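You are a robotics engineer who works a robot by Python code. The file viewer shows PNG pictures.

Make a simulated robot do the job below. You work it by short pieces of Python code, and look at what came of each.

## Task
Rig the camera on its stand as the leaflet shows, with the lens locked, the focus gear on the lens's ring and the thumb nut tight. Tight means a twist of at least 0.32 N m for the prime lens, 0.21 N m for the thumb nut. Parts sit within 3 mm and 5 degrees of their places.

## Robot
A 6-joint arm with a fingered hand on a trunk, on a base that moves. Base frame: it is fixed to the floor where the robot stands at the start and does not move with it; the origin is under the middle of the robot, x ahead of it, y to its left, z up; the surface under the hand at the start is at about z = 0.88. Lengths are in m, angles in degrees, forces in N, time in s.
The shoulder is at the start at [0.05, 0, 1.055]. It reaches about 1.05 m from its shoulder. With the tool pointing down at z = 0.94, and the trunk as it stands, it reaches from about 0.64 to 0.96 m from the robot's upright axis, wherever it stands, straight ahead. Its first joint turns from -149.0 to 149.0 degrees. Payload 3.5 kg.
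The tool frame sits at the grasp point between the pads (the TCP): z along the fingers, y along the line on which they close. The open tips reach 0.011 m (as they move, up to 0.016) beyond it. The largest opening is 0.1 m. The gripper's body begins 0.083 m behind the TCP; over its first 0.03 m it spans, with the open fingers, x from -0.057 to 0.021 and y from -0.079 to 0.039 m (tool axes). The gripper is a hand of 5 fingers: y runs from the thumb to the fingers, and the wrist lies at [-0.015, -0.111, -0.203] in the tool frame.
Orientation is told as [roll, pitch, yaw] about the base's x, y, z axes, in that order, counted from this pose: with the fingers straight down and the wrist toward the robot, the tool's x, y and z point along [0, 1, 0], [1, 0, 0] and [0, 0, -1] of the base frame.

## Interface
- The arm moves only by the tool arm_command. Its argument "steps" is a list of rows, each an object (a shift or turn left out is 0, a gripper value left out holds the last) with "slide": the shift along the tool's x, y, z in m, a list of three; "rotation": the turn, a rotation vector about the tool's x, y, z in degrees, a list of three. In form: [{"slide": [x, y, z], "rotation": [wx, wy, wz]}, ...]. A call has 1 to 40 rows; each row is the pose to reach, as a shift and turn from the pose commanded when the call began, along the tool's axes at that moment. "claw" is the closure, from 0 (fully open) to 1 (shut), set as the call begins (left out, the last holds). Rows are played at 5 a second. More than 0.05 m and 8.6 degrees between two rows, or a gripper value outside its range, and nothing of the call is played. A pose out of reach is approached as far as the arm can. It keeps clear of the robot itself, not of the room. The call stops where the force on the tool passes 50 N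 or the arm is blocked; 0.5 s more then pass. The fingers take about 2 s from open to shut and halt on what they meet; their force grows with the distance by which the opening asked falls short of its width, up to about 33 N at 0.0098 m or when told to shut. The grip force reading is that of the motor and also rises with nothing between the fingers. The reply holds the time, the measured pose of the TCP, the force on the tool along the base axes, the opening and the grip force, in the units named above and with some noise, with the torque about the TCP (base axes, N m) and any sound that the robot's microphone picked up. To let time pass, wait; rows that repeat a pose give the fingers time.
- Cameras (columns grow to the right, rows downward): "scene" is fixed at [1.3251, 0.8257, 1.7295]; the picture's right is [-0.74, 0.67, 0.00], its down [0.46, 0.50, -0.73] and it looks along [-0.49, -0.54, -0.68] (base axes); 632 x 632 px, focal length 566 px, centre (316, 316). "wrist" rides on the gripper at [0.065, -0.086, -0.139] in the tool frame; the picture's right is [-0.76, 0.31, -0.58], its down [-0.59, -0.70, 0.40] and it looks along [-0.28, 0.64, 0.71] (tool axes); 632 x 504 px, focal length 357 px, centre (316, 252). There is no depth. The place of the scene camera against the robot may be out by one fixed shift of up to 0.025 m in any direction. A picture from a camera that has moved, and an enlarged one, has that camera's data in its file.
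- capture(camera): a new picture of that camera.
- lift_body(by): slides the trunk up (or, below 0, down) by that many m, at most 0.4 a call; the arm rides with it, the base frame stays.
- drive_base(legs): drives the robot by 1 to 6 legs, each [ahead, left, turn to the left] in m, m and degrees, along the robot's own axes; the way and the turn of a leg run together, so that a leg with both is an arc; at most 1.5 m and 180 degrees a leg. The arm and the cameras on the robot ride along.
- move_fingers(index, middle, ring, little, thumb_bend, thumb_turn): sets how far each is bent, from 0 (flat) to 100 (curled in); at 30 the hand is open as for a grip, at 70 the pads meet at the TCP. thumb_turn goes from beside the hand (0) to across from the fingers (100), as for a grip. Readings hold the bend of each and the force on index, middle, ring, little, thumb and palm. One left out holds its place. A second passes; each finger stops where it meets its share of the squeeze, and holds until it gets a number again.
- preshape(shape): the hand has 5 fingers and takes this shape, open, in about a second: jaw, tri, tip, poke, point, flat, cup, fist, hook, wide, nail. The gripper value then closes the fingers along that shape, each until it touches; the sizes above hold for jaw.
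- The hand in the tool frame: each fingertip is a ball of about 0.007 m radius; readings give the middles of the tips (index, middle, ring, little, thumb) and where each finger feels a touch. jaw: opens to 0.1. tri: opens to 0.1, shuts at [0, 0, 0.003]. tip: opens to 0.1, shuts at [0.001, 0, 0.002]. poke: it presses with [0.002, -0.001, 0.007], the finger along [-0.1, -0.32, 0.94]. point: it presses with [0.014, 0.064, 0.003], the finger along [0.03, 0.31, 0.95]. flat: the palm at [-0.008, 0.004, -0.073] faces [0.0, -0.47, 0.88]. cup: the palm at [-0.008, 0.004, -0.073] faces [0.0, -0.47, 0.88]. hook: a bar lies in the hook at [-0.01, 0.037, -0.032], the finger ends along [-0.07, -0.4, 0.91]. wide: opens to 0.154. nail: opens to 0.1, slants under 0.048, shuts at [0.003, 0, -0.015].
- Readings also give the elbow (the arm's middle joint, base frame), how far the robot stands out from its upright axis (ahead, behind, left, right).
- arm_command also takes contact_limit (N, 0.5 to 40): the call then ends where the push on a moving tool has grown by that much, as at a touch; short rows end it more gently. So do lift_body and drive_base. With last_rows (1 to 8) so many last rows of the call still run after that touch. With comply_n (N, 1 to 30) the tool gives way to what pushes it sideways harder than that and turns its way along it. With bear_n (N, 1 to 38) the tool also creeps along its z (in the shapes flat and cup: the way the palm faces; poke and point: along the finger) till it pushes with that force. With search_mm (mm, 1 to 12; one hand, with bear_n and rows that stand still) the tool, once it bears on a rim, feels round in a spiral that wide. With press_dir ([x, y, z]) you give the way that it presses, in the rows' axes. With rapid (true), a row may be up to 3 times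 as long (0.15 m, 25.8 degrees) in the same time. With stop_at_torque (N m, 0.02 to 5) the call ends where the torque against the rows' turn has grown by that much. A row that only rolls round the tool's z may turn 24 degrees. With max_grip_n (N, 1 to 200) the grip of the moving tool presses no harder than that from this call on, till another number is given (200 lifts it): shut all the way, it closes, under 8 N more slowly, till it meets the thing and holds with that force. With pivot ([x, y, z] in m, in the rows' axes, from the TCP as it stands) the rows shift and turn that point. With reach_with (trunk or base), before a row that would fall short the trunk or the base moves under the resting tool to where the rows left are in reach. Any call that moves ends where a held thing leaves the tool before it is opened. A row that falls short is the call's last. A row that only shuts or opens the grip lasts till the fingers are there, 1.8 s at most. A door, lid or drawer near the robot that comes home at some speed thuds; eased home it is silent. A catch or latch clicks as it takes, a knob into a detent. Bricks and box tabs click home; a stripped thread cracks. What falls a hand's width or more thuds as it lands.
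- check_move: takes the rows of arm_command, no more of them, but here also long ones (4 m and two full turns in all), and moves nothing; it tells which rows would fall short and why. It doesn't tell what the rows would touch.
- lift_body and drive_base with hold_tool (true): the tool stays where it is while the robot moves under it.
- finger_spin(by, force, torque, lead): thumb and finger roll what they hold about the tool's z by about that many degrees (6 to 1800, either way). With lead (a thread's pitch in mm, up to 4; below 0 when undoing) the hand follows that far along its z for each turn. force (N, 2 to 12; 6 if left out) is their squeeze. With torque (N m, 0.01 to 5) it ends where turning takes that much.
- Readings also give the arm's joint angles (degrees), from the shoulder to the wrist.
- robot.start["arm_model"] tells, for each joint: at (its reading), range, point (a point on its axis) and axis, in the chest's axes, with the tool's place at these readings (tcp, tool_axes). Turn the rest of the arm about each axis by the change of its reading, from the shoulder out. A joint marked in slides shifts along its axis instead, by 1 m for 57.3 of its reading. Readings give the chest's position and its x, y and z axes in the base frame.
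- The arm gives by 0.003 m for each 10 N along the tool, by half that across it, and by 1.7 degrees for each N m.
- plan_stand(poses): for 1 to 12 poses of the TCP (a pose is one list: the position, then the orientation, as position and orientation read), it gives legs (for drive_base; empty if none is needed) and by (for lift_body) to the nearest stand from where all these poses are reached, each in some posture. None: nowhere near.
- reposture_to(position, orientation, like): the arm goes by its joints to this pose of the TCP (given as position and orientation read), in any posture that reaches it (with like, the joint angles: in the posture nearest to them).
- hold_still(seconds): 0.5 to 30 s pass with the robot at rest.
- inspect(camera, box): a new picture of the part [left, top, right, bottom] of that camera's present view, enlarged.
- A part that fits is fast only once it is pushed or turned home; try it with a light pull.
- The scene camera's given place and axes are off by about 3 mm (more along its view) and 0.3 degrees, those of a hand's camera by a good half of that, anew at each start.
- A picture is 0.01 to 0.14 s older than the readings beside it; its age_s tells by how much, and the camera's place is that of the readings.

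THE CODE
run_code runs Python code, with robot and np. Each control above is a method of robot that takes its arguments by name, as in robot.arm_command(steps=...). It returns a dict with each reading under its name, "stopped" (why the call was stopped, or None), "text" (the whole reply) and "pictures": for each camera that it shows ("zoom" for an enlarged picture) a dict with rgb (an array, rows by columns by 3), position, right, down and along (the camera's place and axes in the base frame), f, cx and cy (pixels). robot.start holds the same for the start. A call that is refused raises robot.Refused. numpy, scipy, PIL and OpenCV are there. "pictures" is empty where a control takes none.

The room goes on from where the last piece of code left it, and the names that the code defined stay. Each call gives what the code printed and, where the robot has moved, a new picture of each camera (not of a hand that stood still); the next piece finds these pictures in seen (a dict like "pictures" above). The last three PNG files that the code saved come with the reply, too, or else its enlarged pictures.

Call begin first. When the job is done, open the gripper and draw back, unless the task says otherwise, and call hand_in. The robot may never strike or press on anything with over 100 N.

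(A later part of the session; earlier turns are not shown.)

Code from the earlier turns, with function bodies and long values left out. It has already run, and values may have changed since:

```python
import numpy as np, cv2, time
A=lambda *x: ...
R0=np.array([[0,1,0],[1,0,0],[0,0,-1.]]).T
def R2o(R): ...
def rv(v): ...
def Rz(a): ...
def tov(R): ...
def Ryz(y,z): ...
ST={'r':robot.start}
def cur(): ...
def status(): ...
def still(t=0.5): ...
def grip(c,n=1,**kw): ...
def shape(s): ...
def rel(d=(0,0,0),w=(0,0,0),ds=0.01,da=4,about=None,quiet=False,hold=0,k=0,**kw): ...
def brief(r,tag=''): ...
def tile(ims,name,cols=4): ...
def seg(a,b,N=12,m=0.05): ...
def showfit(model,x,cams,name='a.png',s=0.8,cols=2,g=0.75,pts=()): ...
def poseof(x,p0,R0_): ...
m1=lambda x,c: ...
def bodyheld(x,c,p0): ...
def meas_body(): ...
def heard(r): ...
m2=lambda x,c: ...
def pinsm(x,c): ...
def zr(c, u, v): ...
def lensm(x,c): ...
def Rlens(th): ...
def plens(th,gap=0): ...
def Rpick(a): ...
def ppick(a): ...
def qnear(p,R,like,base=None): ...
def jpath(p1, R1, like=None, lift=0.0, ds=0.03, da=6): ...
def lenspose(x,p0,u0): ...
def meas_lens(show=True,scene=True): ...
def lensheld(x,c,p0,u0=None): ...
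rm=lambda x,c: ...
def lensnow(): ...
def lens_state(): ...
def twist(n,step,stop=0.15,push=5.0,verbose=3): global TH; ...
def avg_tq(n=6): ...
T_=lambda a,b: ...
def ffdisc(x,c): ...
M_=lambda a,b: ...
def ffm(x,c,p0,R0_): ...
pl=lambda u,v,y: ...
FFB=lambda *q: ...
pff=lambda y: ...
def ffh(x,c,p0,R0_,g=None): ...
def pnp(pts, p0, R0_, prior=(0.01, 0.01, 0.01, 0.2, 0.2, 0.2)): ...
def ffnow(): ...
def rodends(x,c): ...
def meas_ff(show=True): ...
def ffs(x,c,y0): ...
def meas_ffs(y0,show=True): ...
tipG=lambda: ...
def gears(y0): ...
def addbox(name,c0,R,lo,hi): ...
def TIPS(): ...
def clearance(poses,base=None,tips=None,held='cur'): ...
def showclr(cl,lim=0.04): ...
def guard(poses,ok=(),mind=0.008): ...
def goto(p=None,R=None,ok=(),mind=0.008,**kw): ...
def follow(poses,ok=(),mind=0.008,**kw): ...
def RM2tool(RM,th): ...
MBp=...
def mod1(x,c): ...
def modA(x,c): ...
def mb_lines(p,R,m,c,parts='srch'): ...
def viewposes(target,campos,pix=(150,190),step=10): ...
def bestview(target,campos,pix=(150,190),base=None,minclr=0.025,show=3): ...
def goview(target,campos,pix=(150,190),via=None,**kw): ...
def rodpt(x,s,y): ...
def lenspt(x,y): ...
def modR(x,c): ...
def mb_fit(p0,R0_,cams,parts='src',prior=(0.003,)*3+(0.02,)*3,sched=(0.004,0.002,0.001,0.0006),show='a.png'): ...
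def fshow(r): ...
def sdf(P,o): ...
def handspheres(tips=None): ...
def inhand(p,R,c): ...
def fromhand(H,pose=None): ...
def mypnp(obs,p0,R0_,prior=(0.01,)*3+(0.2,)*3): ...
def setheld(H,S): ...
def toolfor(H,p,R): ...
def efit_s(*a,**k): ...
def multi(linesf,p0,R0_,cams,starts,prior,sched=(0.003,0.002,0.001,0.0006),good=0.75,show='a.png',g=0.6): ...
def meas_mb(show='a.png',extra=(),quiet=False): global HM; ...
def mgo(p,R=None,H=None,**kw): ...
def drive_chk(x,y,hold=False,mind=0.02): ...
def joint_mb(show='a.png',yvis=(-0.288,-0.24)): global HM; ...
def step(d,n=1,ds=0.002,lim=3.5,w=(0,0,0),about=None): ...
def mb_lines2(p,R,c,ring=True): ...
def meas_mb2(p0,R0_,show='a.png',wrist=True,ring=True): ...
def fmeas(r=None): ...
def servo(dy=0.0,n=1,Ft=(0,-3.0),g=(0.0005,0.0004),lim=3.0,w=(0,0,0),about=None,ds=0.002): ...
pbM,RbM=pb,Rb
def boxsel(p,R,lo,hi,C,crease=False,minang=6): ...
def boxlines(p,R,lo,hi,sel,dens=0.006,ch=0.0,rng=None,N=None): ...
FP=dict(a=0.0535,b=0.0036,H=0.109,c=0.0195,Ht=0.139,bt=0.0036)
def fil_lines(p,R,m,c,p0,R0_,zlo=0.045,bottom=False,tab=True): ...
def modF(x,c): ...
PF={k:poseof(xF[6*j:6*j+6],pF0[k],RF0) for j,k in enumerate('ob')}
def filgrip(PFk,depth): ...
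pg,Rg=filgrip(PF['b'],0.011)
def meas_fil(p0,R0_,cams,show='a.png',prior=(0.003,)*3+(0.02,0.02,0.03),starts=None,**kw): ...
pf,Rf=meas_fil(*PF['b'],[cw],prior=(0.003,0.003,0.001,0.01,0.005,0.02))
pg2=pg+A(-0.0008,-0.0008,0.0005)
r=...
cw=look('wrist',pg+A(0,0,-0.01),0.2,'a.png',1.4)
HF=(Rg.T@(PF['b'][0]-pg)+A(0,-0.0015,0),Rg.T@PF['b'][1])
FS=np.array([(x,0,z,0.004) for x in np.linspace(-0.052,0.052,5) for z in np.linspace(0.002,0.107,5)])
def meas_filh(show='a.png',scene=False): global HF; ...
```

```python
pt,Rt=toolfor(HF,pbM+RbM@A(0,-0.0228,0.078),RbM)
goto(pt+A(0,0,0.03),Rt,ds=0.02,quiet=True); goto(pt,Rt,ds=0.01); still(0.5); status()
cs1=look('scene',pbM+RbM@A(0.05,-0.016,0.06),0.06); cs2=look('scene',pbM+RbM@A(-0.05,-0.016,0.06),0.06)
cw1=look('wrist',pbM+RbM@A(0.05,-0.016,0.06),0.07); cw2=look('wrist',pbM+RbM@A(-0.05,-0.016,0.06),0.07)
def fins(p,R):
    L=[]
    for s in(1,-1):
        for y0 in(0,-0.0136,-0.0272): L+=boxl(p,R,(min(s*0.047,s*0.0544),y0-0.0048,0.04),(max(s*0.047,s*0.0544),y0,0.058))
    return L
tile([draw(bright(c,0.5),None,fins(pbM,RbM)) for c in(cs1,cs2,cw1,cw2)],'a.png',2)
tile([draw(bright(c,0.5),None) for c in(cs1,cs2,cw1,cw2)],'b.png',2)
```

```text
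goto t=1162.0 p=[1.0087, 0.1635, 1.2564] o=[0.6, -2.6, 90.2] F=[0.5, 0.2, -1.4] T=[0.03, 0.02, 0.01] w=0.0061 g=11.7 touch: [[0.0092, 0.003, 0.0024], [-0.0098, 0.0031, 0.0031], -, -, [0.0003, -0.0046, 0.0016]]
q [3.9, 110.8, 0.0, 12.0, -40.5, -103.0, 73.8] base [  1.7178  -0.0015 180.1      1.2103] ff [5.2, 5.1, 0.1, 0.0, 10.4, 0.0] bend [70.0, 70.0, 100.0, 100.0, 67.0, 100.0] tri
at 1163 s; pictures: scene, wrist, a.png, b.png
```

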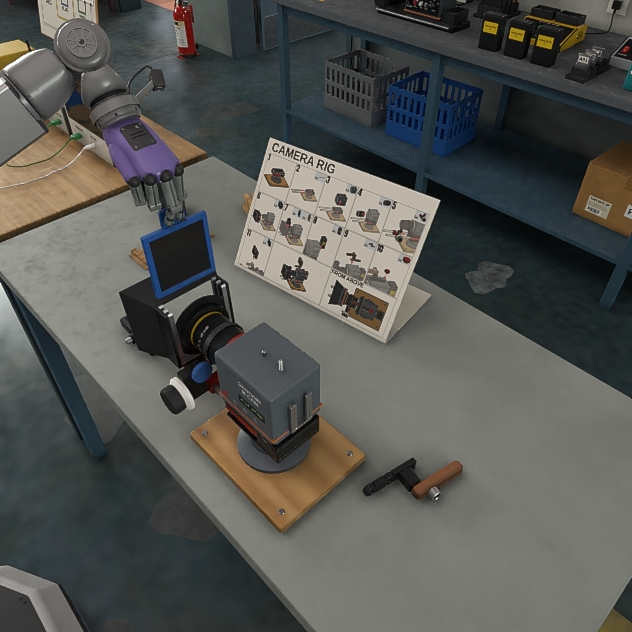

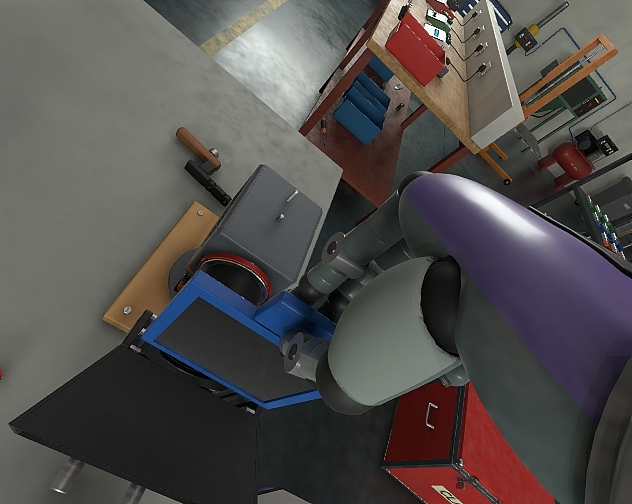

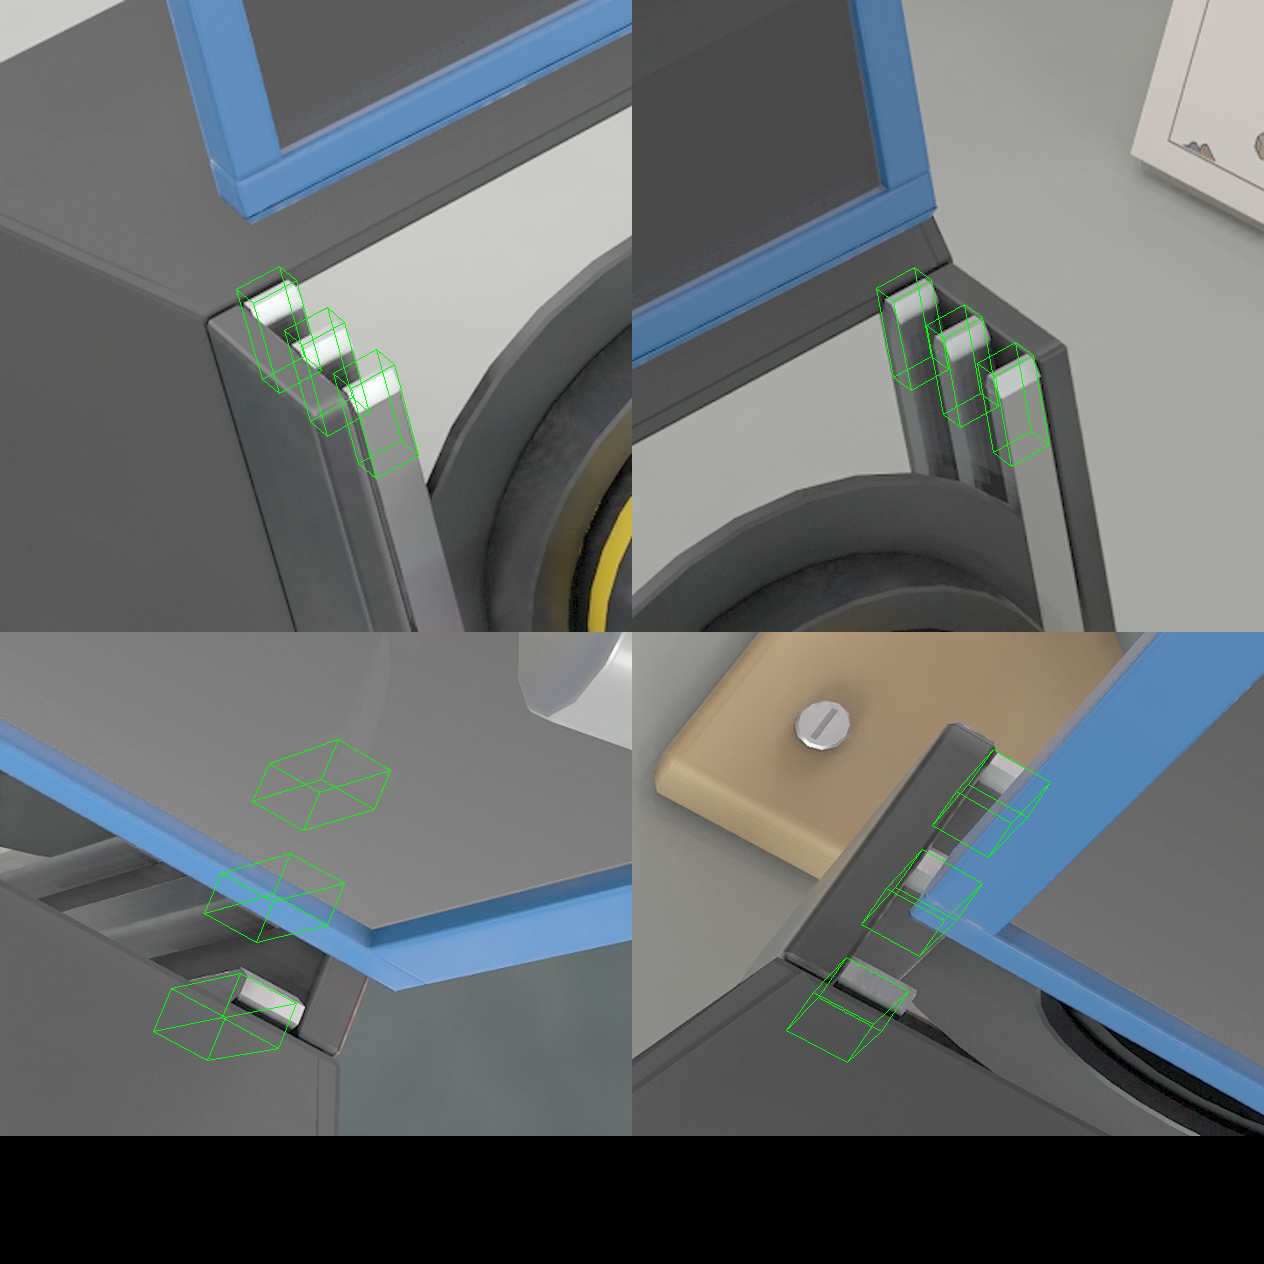

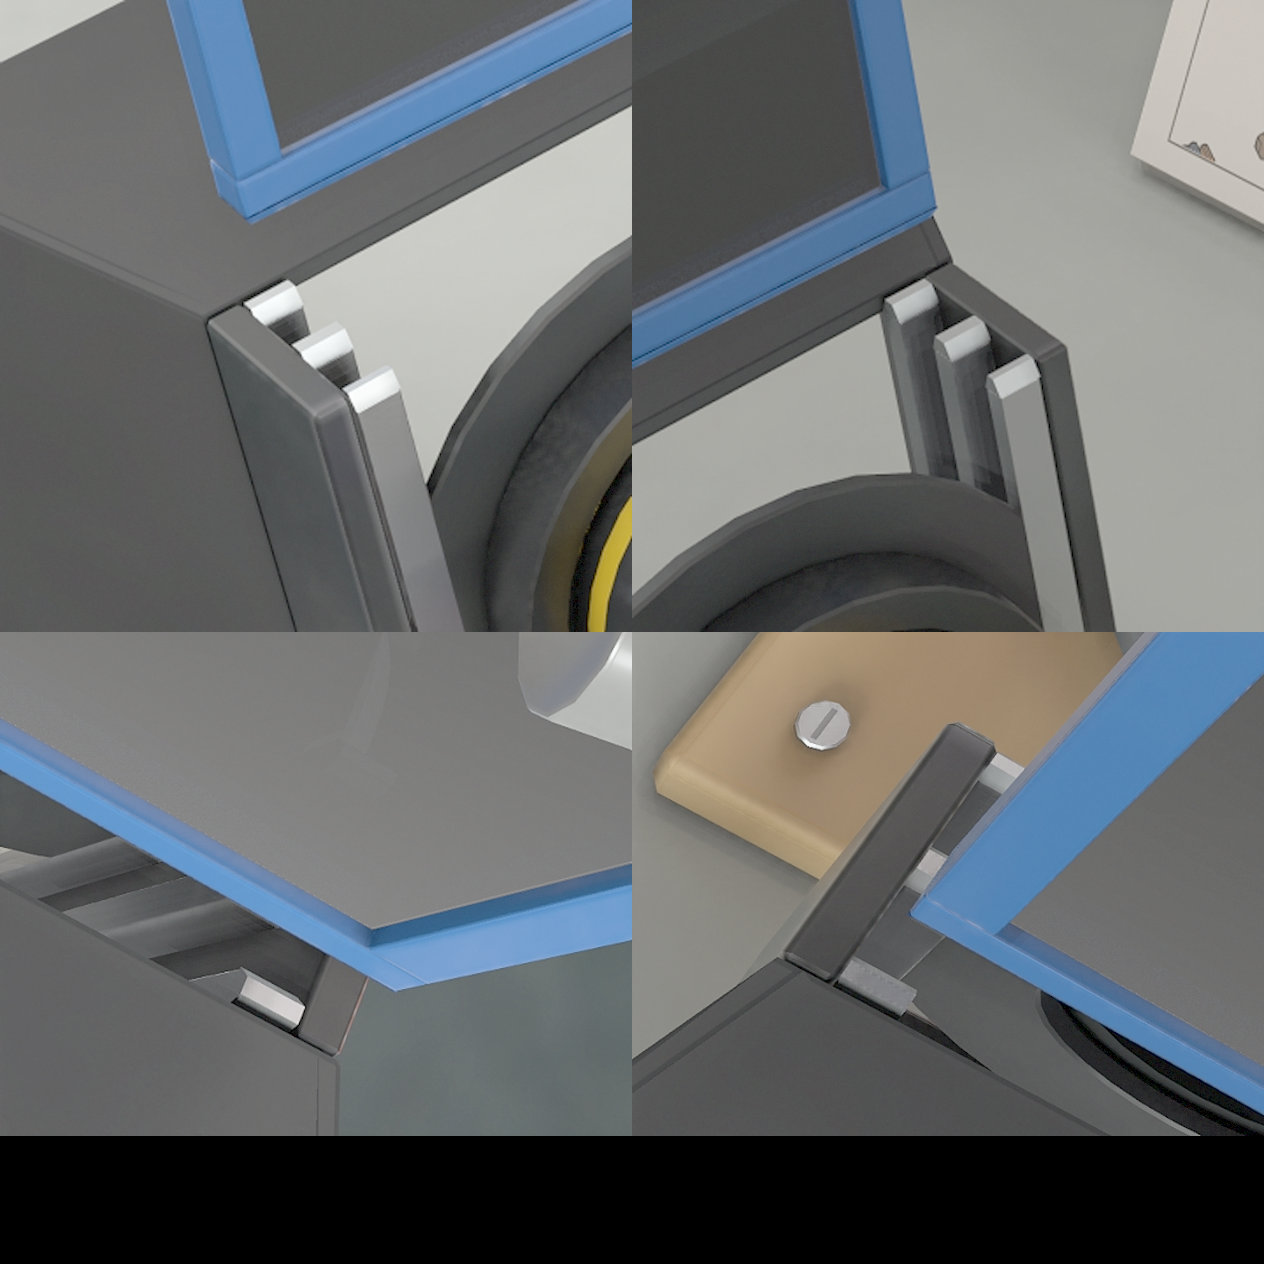

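```python
def mb_top(p,R,c):
    m=MBp; W=lambda L:p+np.array(L)@R.T; hw,hh,yh=m['hw'],m['hh'],m['yh']; L=[]
    if c['cam']=='scene':
        L.append(W(seg((0.0544,0,-0.054),(0.0544,0,0.052),14))); L.append(W(seg((0.047,0,-0.054),(0.047,0,0.052),14)))
        L.append(W(seg((-0.0544,0,0.01),(-0.0544,0,0.052),8))); L.append(W(seg((-0.047,0,0.03),(-0.047,0,0.052),5)))
        L.append(W(seg((-0.0,yh,hh),(hw,yh,hh),10))); L.append(W(seg((hw,yh,-hh),(hw,yh,hh),14))); L.append(W(seg((hw,yh,-hh),(0.0605,-0.032,-0.059),8,0.15)))
    else:
        L.append(W(seg((-hw,yh,hh),(0.02,yh,hh),16)))
        for s in(1,-1): L.append(W(seg((s*hw,yh,hh),(s*0.0605,-0.032,0.059),10,0.1)))
    return L
def joint_fil(ys,show='a.png'):
    global HF,pbM,RbM
    p,R=meas_filh(None)
    cw=look('wrist',pbM+RbM@A(0,-0.035,0.075),0.22); cs=look('scene',pbM+RbM@A(0,-0.025,0.06),0.2); cwf=look('wrist',p+R@A(0,0,0.07),0.17)
    def mod(x,c):
        off=x[12:15] if c['cam']=='wrist' else np.zeros(3)
        pf,Rf=poseof(x[:6],p,R); pm,Rm=poseof(x[6:12],pbM,RbM); L=[]
        if c is not cw: L+=fil_lines(pf+off,Rf,FP,c,p,R,zlo=0.003,bottom=True,tab=(c is cwf))
        if c is not cwf: L+=mb_top(pm+off,Rm,c)
        return L
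    x,n,N=efit_s(mod,np.zeros(15),[cw,cwf,cs],sched=(0.003,0.002,0.001,0.0006),prior=[0.002]*3+[0.01]*3+[0.0006]*3+[0.004]*3+[0.002]*3)
    if show: showfit(mod,x,[cw,cs,cwf],show,s=0.9,g=0.55,cols=3)
    pf,Rf=poseof(x[:6],p,R); pm,Rm=poseof(x[6:12],pbM,RbM); e=Rm.T@(pf-pm)-A(0,ys,0.058); w=tov(Rm.T@Rf)
    print('  joint',n,N,'off',(x[12:]*1000).round(1),'box d',(x[6:9]*1000).round(1),np.degrees(x[9:12]).round(2),'\n  filter-slot',(e*1000).round(2),'rot',w.round(2))
    return pf,Rf,pm,Rm,e,w
rel(RbM@A(0,0,-0.014),ds=0.005,quiet=True); still(0.5)
YF,YO=-0.0226,-0.009
pf,Rf,pm,Rm,e,w=joint_fil(YF)
```

```text
fit inliers 48/78
  in hand [ -1.5   0.8 123.4] [-0.73 -1.53 -0.09] TCP in F [  1.7   0.7 123.4]
  joint 154 243 off [ 0.1 -0.4 -1.4] box d [0.4 0.8 0.4] [-0.03 -0.04 -0.07] 
  filter-slot [1.69 0.46 8.71] rot [ 0.53 -0.74 -0.36]
at 1164 s; pictures: scene, wrist, a.png
```

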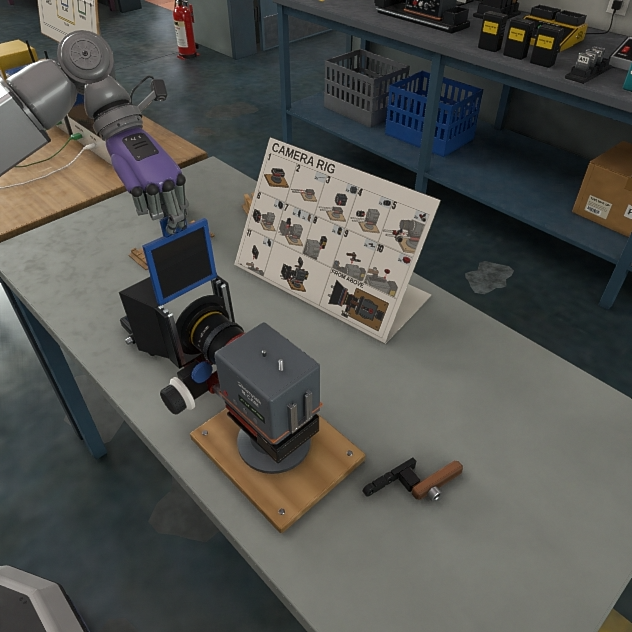

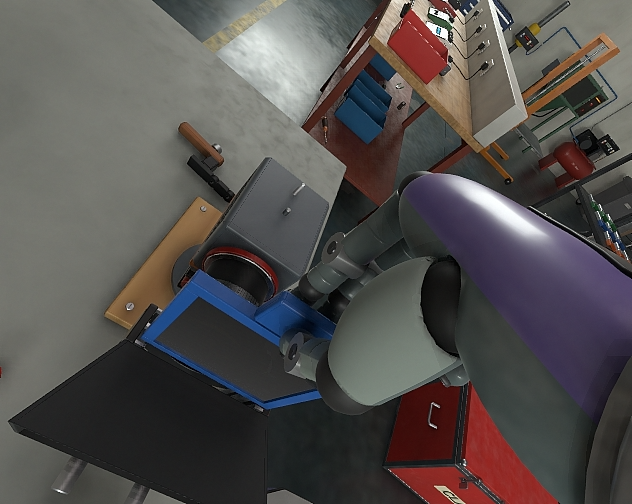

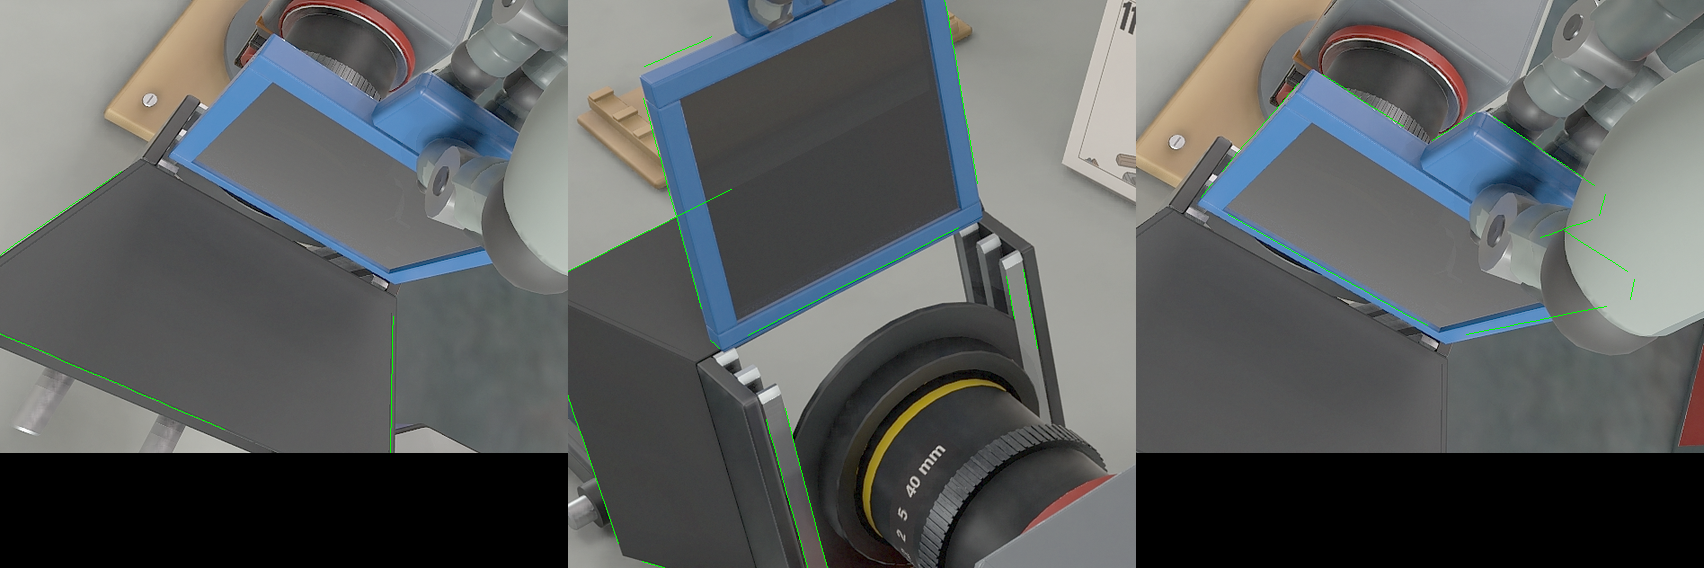

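```python
def chroma(c,kind):
    c=dict(c); r=c['rgb'].astype(np.float32)+4; s=r.sum(2)
    v=(r[...,2]-r[...,0])/s if kind=='b' else (r[...,0]-r[...,2])/s
    if kind=='o': v=np.clip((v-0.25)/0.2,0,1)
    else: v=np.clip((v-0.08)/0.25,0,1)
    c['orig']=c['rgb']; c['rgb']=np.repeat((40+160*v)[...,None],3,2).astype(np.uint8); return c
HF0=(A(-0.0008,-0.002,0.1281),rv([0.16,-0.48,-0.92])@(R0.T@Rz(-90)))
def meas_fil2(kind,show='a.png'):
    global HF
    p0,R0_=fromhand(HF); cw=look('wrist',p0+R0_@A(0,0,0.07),0.17); cs=look('scene',p0+R0_@A(0,0,0.06),0.16)
    cams=[chroma(cw,kind),chroma(cs,kind)]
    def mod(x,c):
        p,R=poseof(x,p0,R0_); off=x[6:9] if c['cam']=='wrist' else np.zeros(3)
        return fil_lines(p+off,R,FP,c,p0,R0_,zlo=0.003,bottom=True,tab=c['cam']=='wrist')
    x,n,N=efit_s(mod,np.zeros(9),cams,sched=(0.004,0.002,0.001,0.0006),prior=[0.003]*3+[0.02]*3+[0.0015]*3,thr=4,gam=1)
    p,R=poseof(x,p0,R0_); HF=inhand(p+x[6:9],R,cw); setheld(HF,FS)
    print('  fil',n,N,'off',(x[6:]*1000).round(1),'TCP in F',(-HF[1].T@HF[0]*1000).round(1))
    if show: showfit(mod,x,[cw,cs],show,s=1.1,g=0.6)
    return p,R,x[6:9]
HF=HF0
pf,Rf,off=meas_fil2('b','b.png')
print((RbM.T@(pf-pbM)-A(0,YF,0.058))*1000,tov(RbM.T@Rf))
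def slotviews(pf,Rf,off,offm=None,name='a.png'):
    offm=off if offm is None else offm; cams=[look('scene',pbM+RbM@A(s*0.05,-0.018,0.06),0.05) for s in(1,-1)]+[look('wrist',pbM+RbM@A(s*0.052,-0.02,0.06),0.05) for s in(1,-1)]; ims=[]
    for c in cams:
        o=(off,offm) if c['cam']=='wrist' else (0,0); L=[]
        for s in(1,-1): L+=[pbM+o[1]+A([(s*0.0544,-0.032,0.058),(s*0.0544,0,0.058),(s*0.0605,0,0.058),(s*0.0605,-0.032,0.058),(s*0.0544,-0.032,0.058)])@RbM.T]
        L+=[pf+o[0]+A([(-0.054,-0.00375,0),(0.054,-0.00375,0),(0.054,0.00375,0),(-0.054,0.00375,0),(-0.054,-0.00375,0)])@Rf.T]
        ims.append(draw(bright(c,0.5),None,L))
    tile(ims,name,2); return cams
SV=slotviews(pf,Rf,off)
```

```text
fil 82 134 off [ 0.3 -3.   0.5] TCP in F [  0.2  -0.4 126. ]
[1.978  1.0076 7.2859] [-0.4425 -0.3913 -0.1036]
at 1164 s; pictures: b.png, a.png
```

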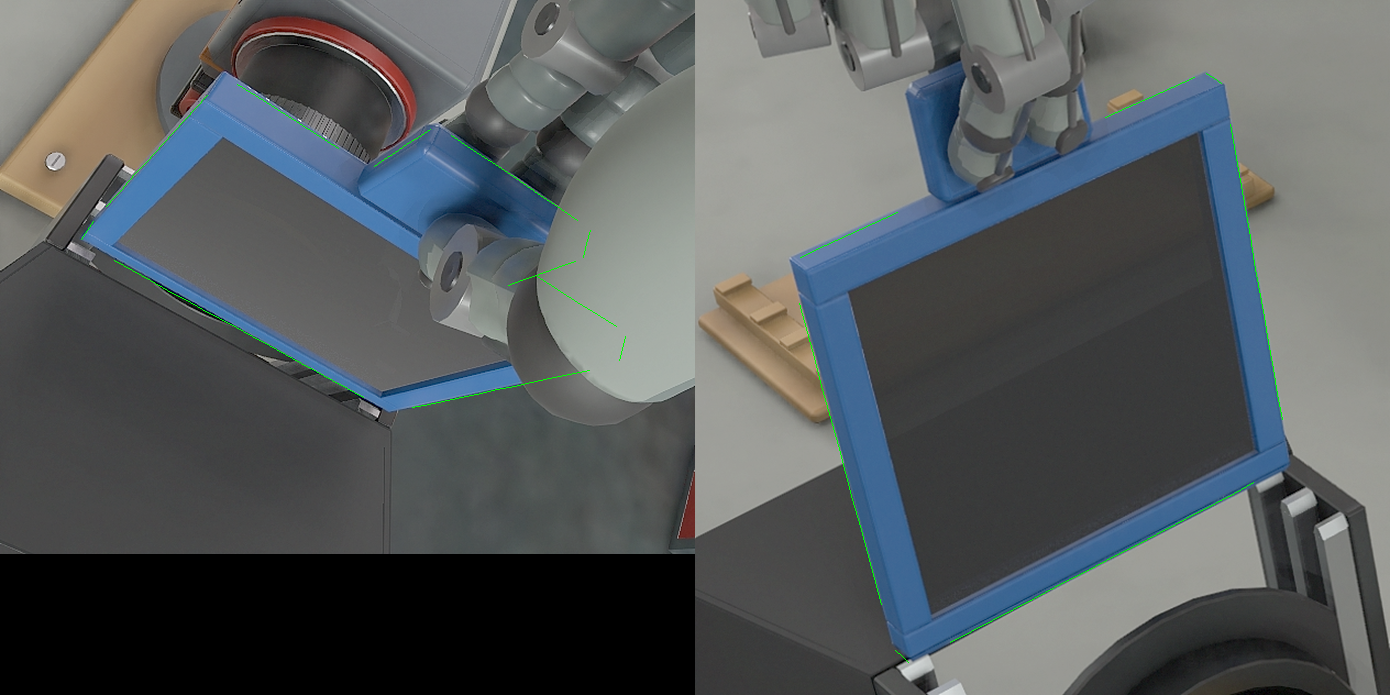

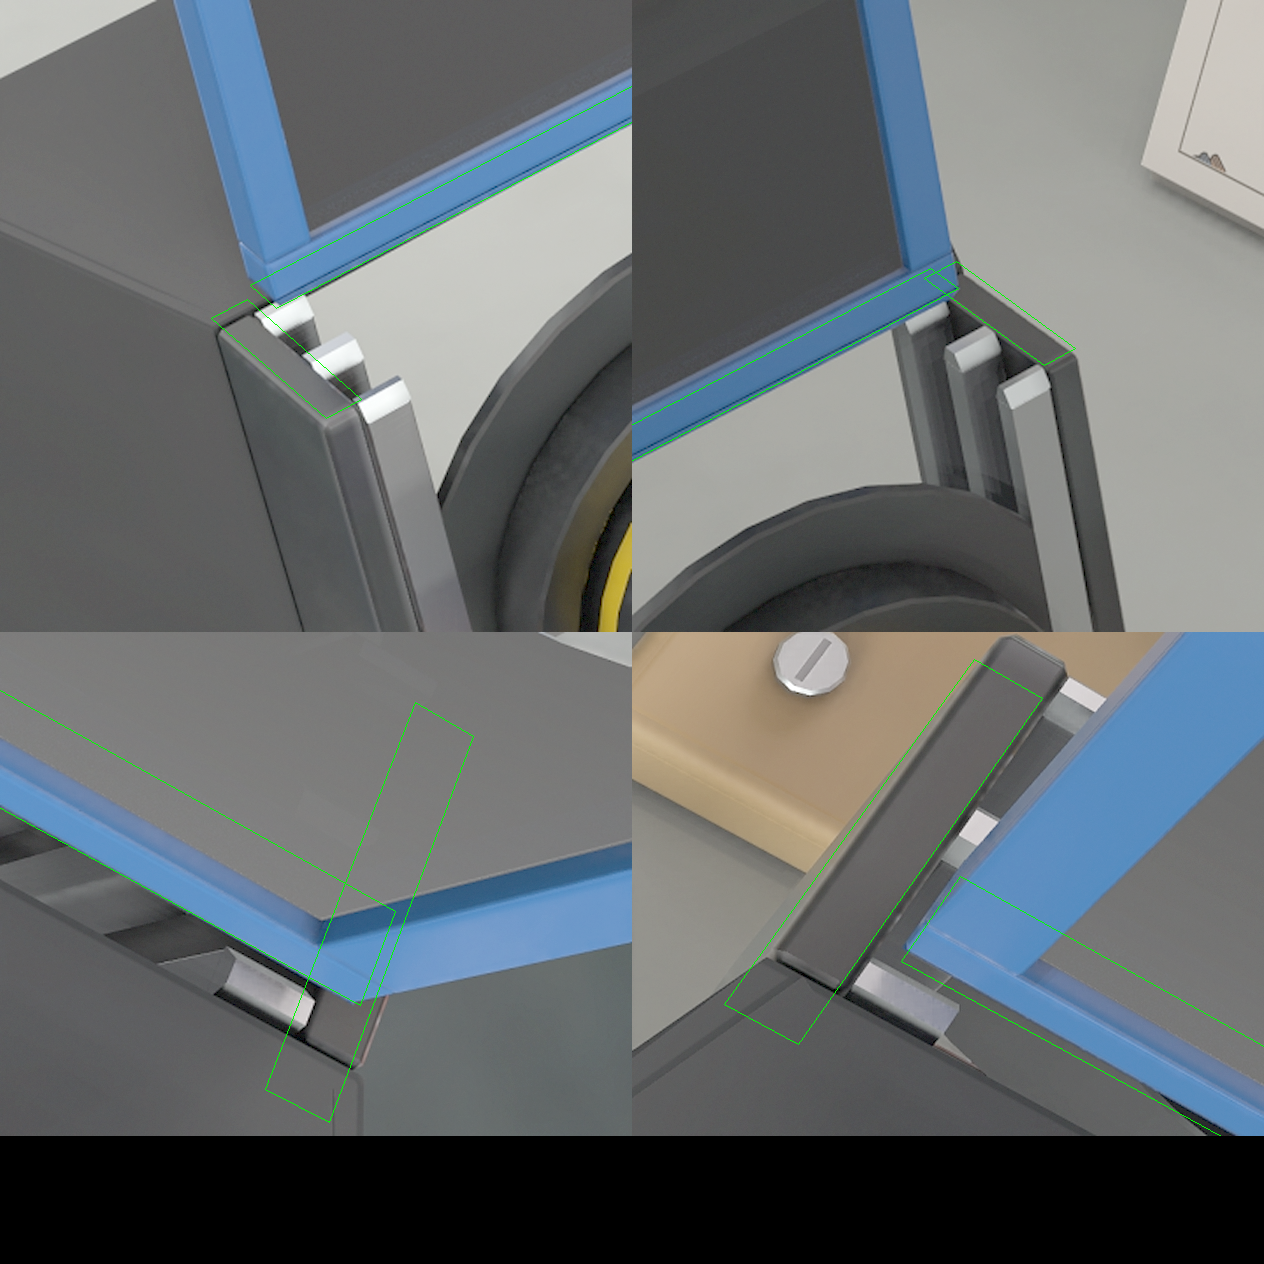

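```python
HF=HF0; p0,R0_=fromhand(HF); cw=look('wrist',p0+R0_@A(0,0,0.07),0.17); cs=look('scene',p0+R0_@A(0,0,0.06),0.16)
cams=[chroma(cw,'b'),chroma(cs,'b')]
def mod(x,c):
    p,R=poseof(x,p0,R0_); off=x[6:9] if c['cam']=='wrist' else np.zeros(3); m=dict(FP); m['H']+=x[9]; m['Ht']+=x[9]+x[10]; m['a']+=x[11]
    return fil_lines(p+off,R,m,c,p0,R0_,zlo=0.008,bottom=True,tab=True)
best=None
for h in(0.001,0.003,0.005):
    x0=np.zeros(12); x0[9]=h; x0[2]=-h/2
    x,n,N=efit_s(mod,x0,cams,sched=(0.003,0.002,0.001,0.0006),prior=[0.003]*3+[0.02]*3+[0.001]*3+[0.003,0.001,0.0005],thr=4,gam=1)
    print(n,N,(x[:3]*1000).round(1),np.degrees(x[3:6]).round(2),(x[6:]*1000).round(2))
    if best is None or n>best[0]: best=(n,x)
x=best[1]; showfit(mod,x,[cw,cs],'a.png',s=1.2,g=0.6)
pf,Rf=poseof(x,p0,R0_); print((RbM.T@(pf-pbM)-A(0,YF,0.058))*1000,tov(RbM.T@Rf))
```

```text
106 156 [-0.4  1.8 -0.3] [-0.57 -0.45 -0.87] [ 1.01 -0.58  0.79  0.93  0.25 -0.35]
106 156 [-0.4  1.7 -0.4] [-0.57 -0.44 -0.87] [ 1.09 -0.43  0.88  0.96  0.23 -0.34]
103 156 [-0.5  1.6 -0.6] [-0.6  -0.44 -0.79] [ 1.18 -0.36  1.29  1.02  0.91 -0.3 ]
[ 1.073 -1.057  5.497] [-0.479  -0.5376 -0.8769]
at 1164 s; pictures: a.png
```

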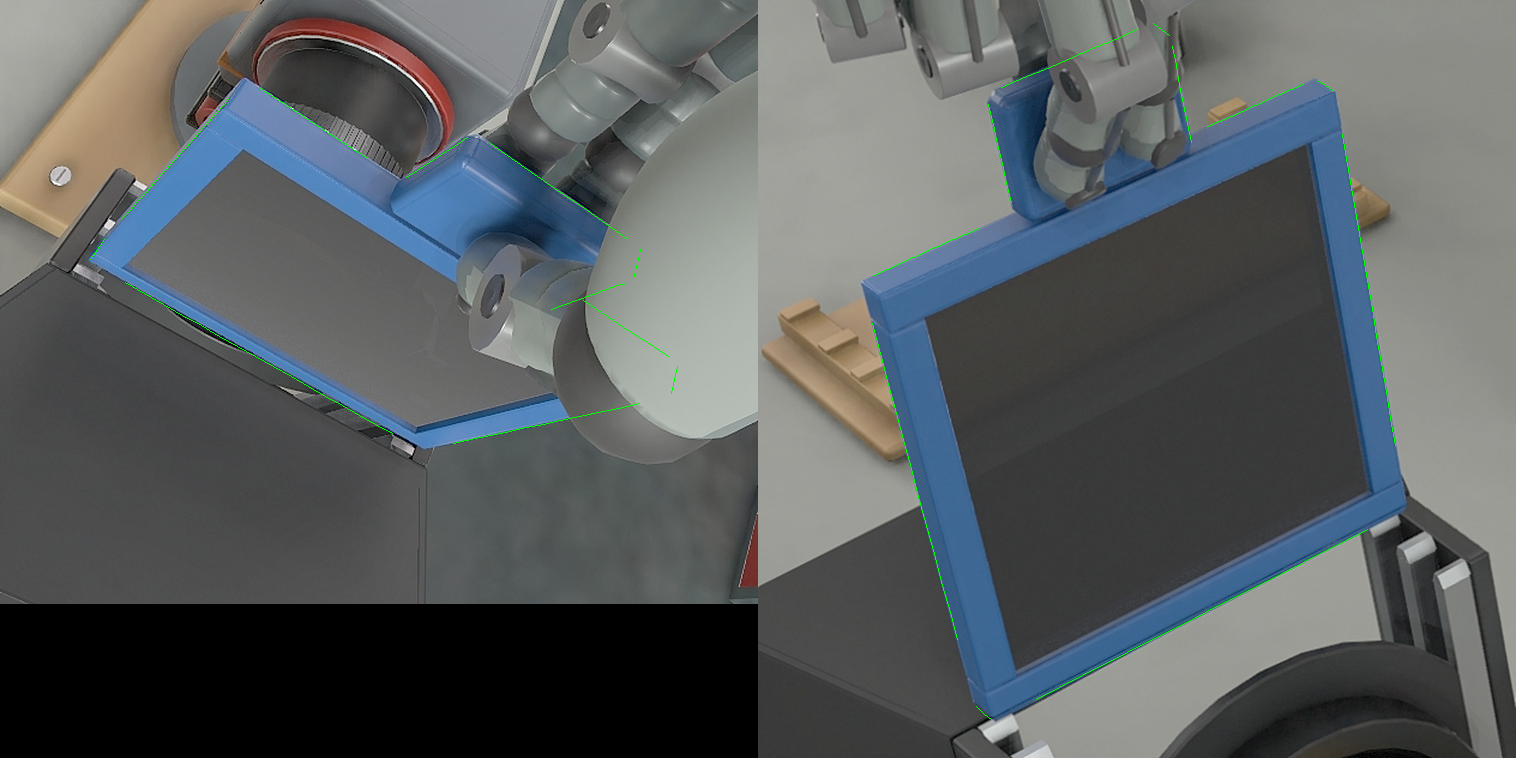

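```python
FP.update(H=0.110,Ht=0.1385,a=0.0537); off=x[6:9]; HF=inhand(pf+off,Rf,cw); setheld(HF,FS)
SV=slotviews(pf,Rf,off,off)
```

```text
at 1164 s; pictures: a.png
```

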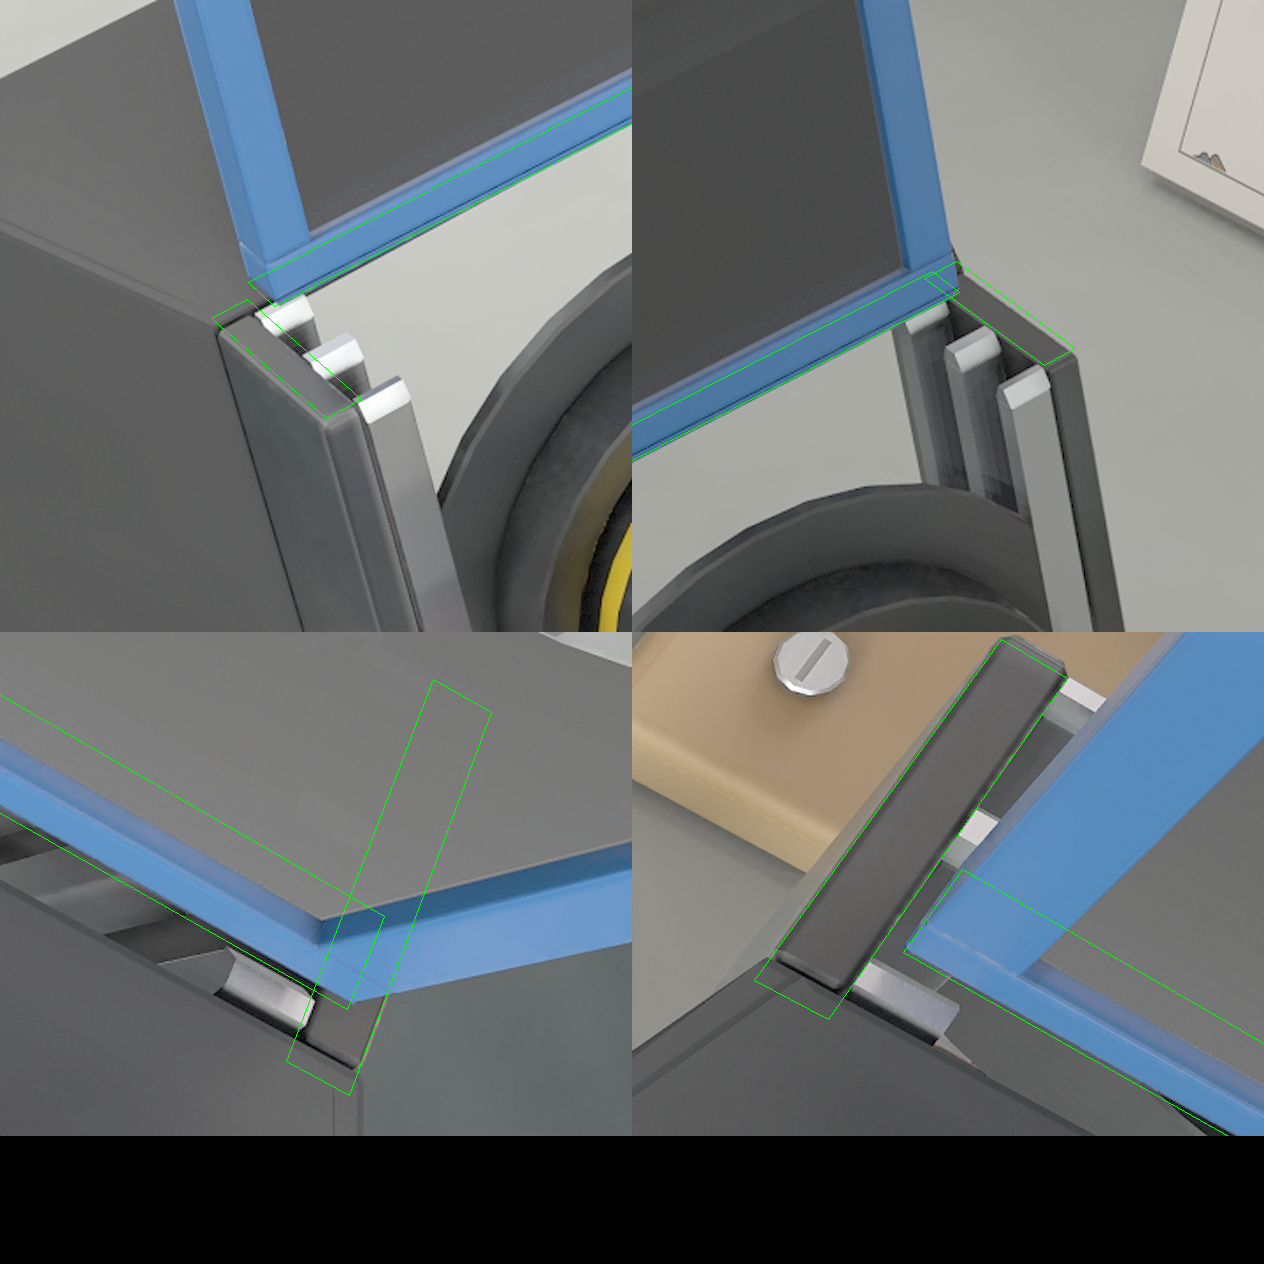

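```python
YF,YO=-0.0215,-0.0083
def fil_rel(kind,ys,show=None):
    global HF
    p0,R0_=fromhand(HF); cw=look('wrist',p0+R0_@A(0,0,0.07),0.17); cs=look('scene',p0+R0_@A(0,0,0.06),0.16)
    cams=[chroma(cw,kind),chroma(cs,kind)]
    def mod(x,c):
        p,R=poseof(x,p0,R0_); off=x[6:9] if c['cam']=='wrist' else np.zeros(3)
        return fil_lines(p+off,R,FP,c,p0,R0_,zlo=0.008,bottom=True,tab=True)
    x,n,N=efit_s(mod,np.zeros(9),cams,sched=(0.004,0.003,0.002,0.001,0.0006),prior=[0.003]*3+[0.02]*3+[0.001]*3,thr=4,gam=1)
    p,R=poseof(x,p0,R0_); HF=inhand(p+x[6:9],R,cw); setheld(HF,FS)
    if show: showfit(mod,x,[cw,cs],show,s=1.1,g=0.6)
    e=RbM.T@(p-pbM)-A(0,ys,0.058); w=tov(RbM.T@R)
    print('  fil',n,N,'off',(x[6:]*1000).round(1),'TCP in F',(-HF[1].T@HF[0]*1000).round(1),'e',(e*1000).round(2),'w',w.round(2)); return p,R,x[6:9],e,w
rel(RbM@A(-0.0013,0.002,-0.002),RbM@A(0.5,0.5,0.9),about=pf,ds=0.002,quiet=True); r=still(1); F0=A(r['mean force']); print(F0)
pf,Rf,off,e,w=fil_rel('b',YF)
SV=slotviews(pf,Rf,off,off)
```

```text
[-0.02  0.12 -1.06]
  fil 101 156 off [ 0.2 -0.3 -0.9] TCP in F [ -1.1   0.2 127.3] e [0.39 3.53 4.01] w [1.19 0.25 4.54]
at 1166 s; pictures: scene, wrist, a.png
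```

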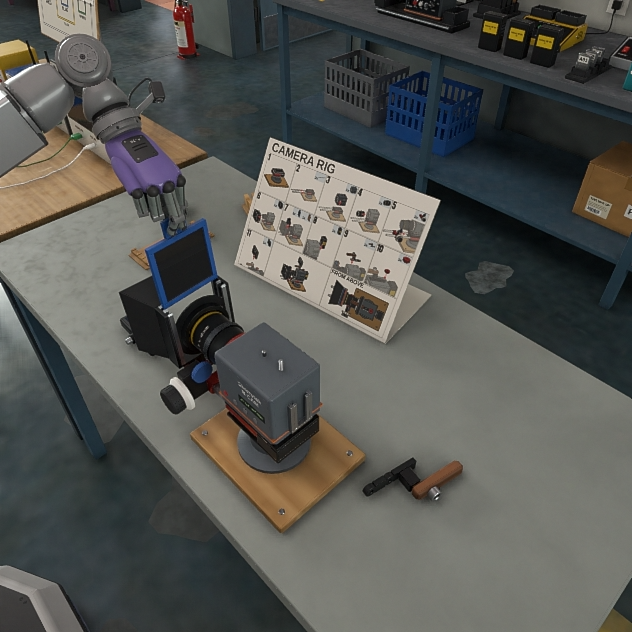

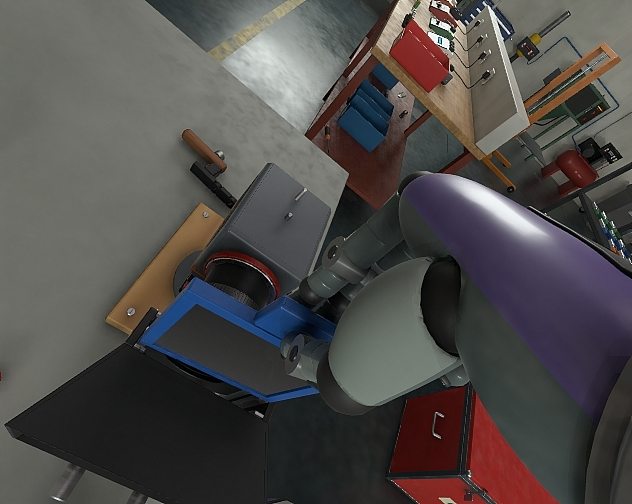

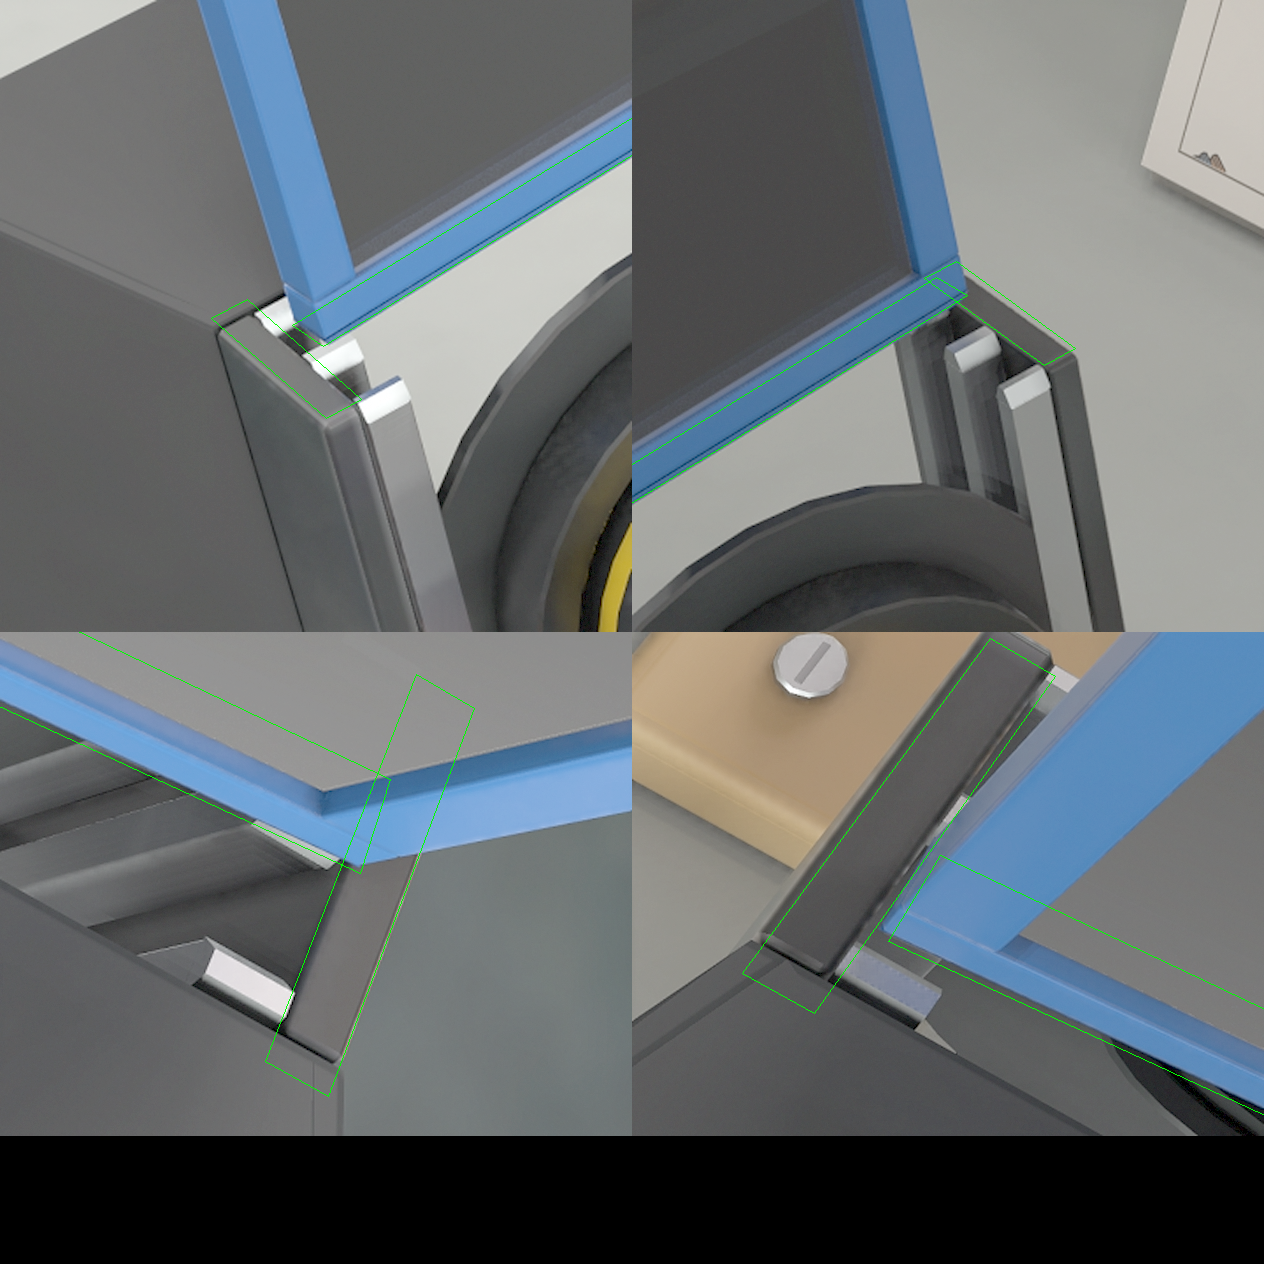

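```python
fshow(ST['r']); brief(ST['r'])
for i in range(3):
    r=still(1.5); fshow(r); pf,Rf,off,e,w=fil_rel('b',YF)
mute()
```

```text
tips [[0.0077, 0.0057, 0.0016], [-0.0097, 0.0078, 0.0029], [-0.0232, -0.0186, -0.0544], [-0.0318, -0.0164, -0.0617], [-0.0019, -0.0107, 0.0015]] bend [71.0, 70.0, 100.0, 100.0, 67.0, 100.0] ff [6.2, 5.0, 0.1, 0.0, 11.3, 0.0] tri
 t=1165.9 p=[1.0085, 0.1652, 1.2394] o=[1.1, -3.2, 91.2] F=[-0.02, 0.12, -1.06] T=[-0.01, -0.02, 0.03] w=0.0046 g=11.7 touch: [[0.0087, 0.0, 0.0024], [-0.0096, 0.0035, 0.0033], -, -, [-0.0011, -0.0062, 0.0017]]
  tips [[0.0077, 0.0057, 0.0016], [-0.0097, 0.0078, 0.0029], [-0.0232, -0.0186, -0.0544], [-0.0318, -0.0164, -0.0617], [-0.0006, -0.0116, 0.0015]] bend [71.0, 70.0, 100.0, 100.0, 67.0, 100.0] ff [6.4, 4.9, 0.0, 0.0, 11.4, 0.1] tri
  fil 102 156 off [ 0.1 -0.3 -1.1] TCP in F [ -1.    0.2 127.6] e [0.51 3.49 3.94] w [1.21 0.18 4.2 ]
  tips [[0.0077, 0.0057, 0.0016], [-0.0097, 0.0078, 0.0029], [-0.0232, -0.0186, -0.0544], [-0.0318, -0.0164, -0.0617], [-0.0006, -0.0116, 0.0015]] bend [70.0, 70.0, 100.0, 100.0, 67.0, 100.0] ff [6.5, 4.4, 0.1, 0.1, 11.0, 0.0] tri
  fil 104 156 off [ 0.  -0.3 -0.8] TCP in F [ -0.6   0.4 127.5] e [0.29 3.65 3.8 ] w [1.37 0.15 3.35]
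  tips [[0.0077, 0.0057, 0.0016], [-0.0097, 0.0078, 0.0029], [-0.0232, -0.0186, -0.0544], [-0.0318, -0.0164, -0.0617], [-0.0006, -0.0116, 0.0015]] bend [70.0, 70.0, 100.0, 100.0, 67.0, 100.0] ff [6.5, 4.4, 0.0, 0.1, 11.2, 0.0] tri
  fil 104 156 off [ 0.1 -0.2 -0.8] TCP in F [ -0.6   0.4 127.5] e [0.26 3.55 3.75] w [1.36 0.14 3.35]
at 1170 s; pictures: scene, wrist, m.png
```

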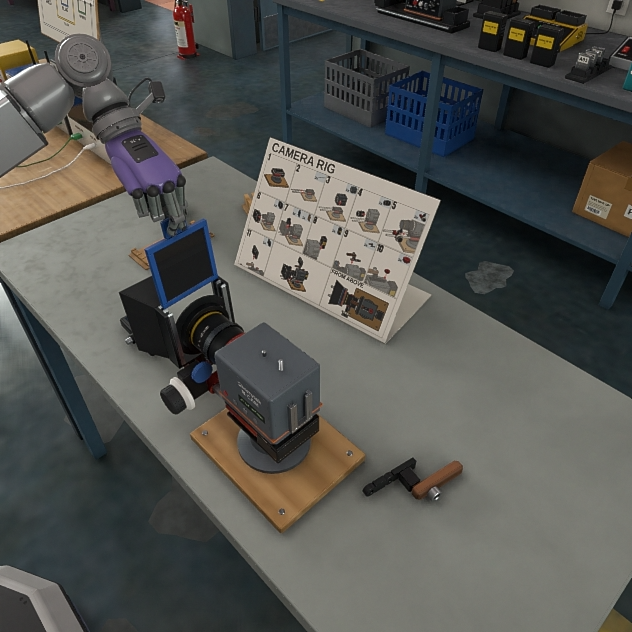

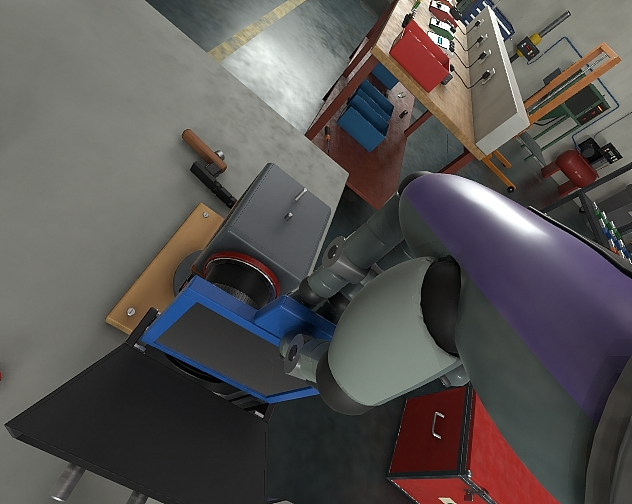

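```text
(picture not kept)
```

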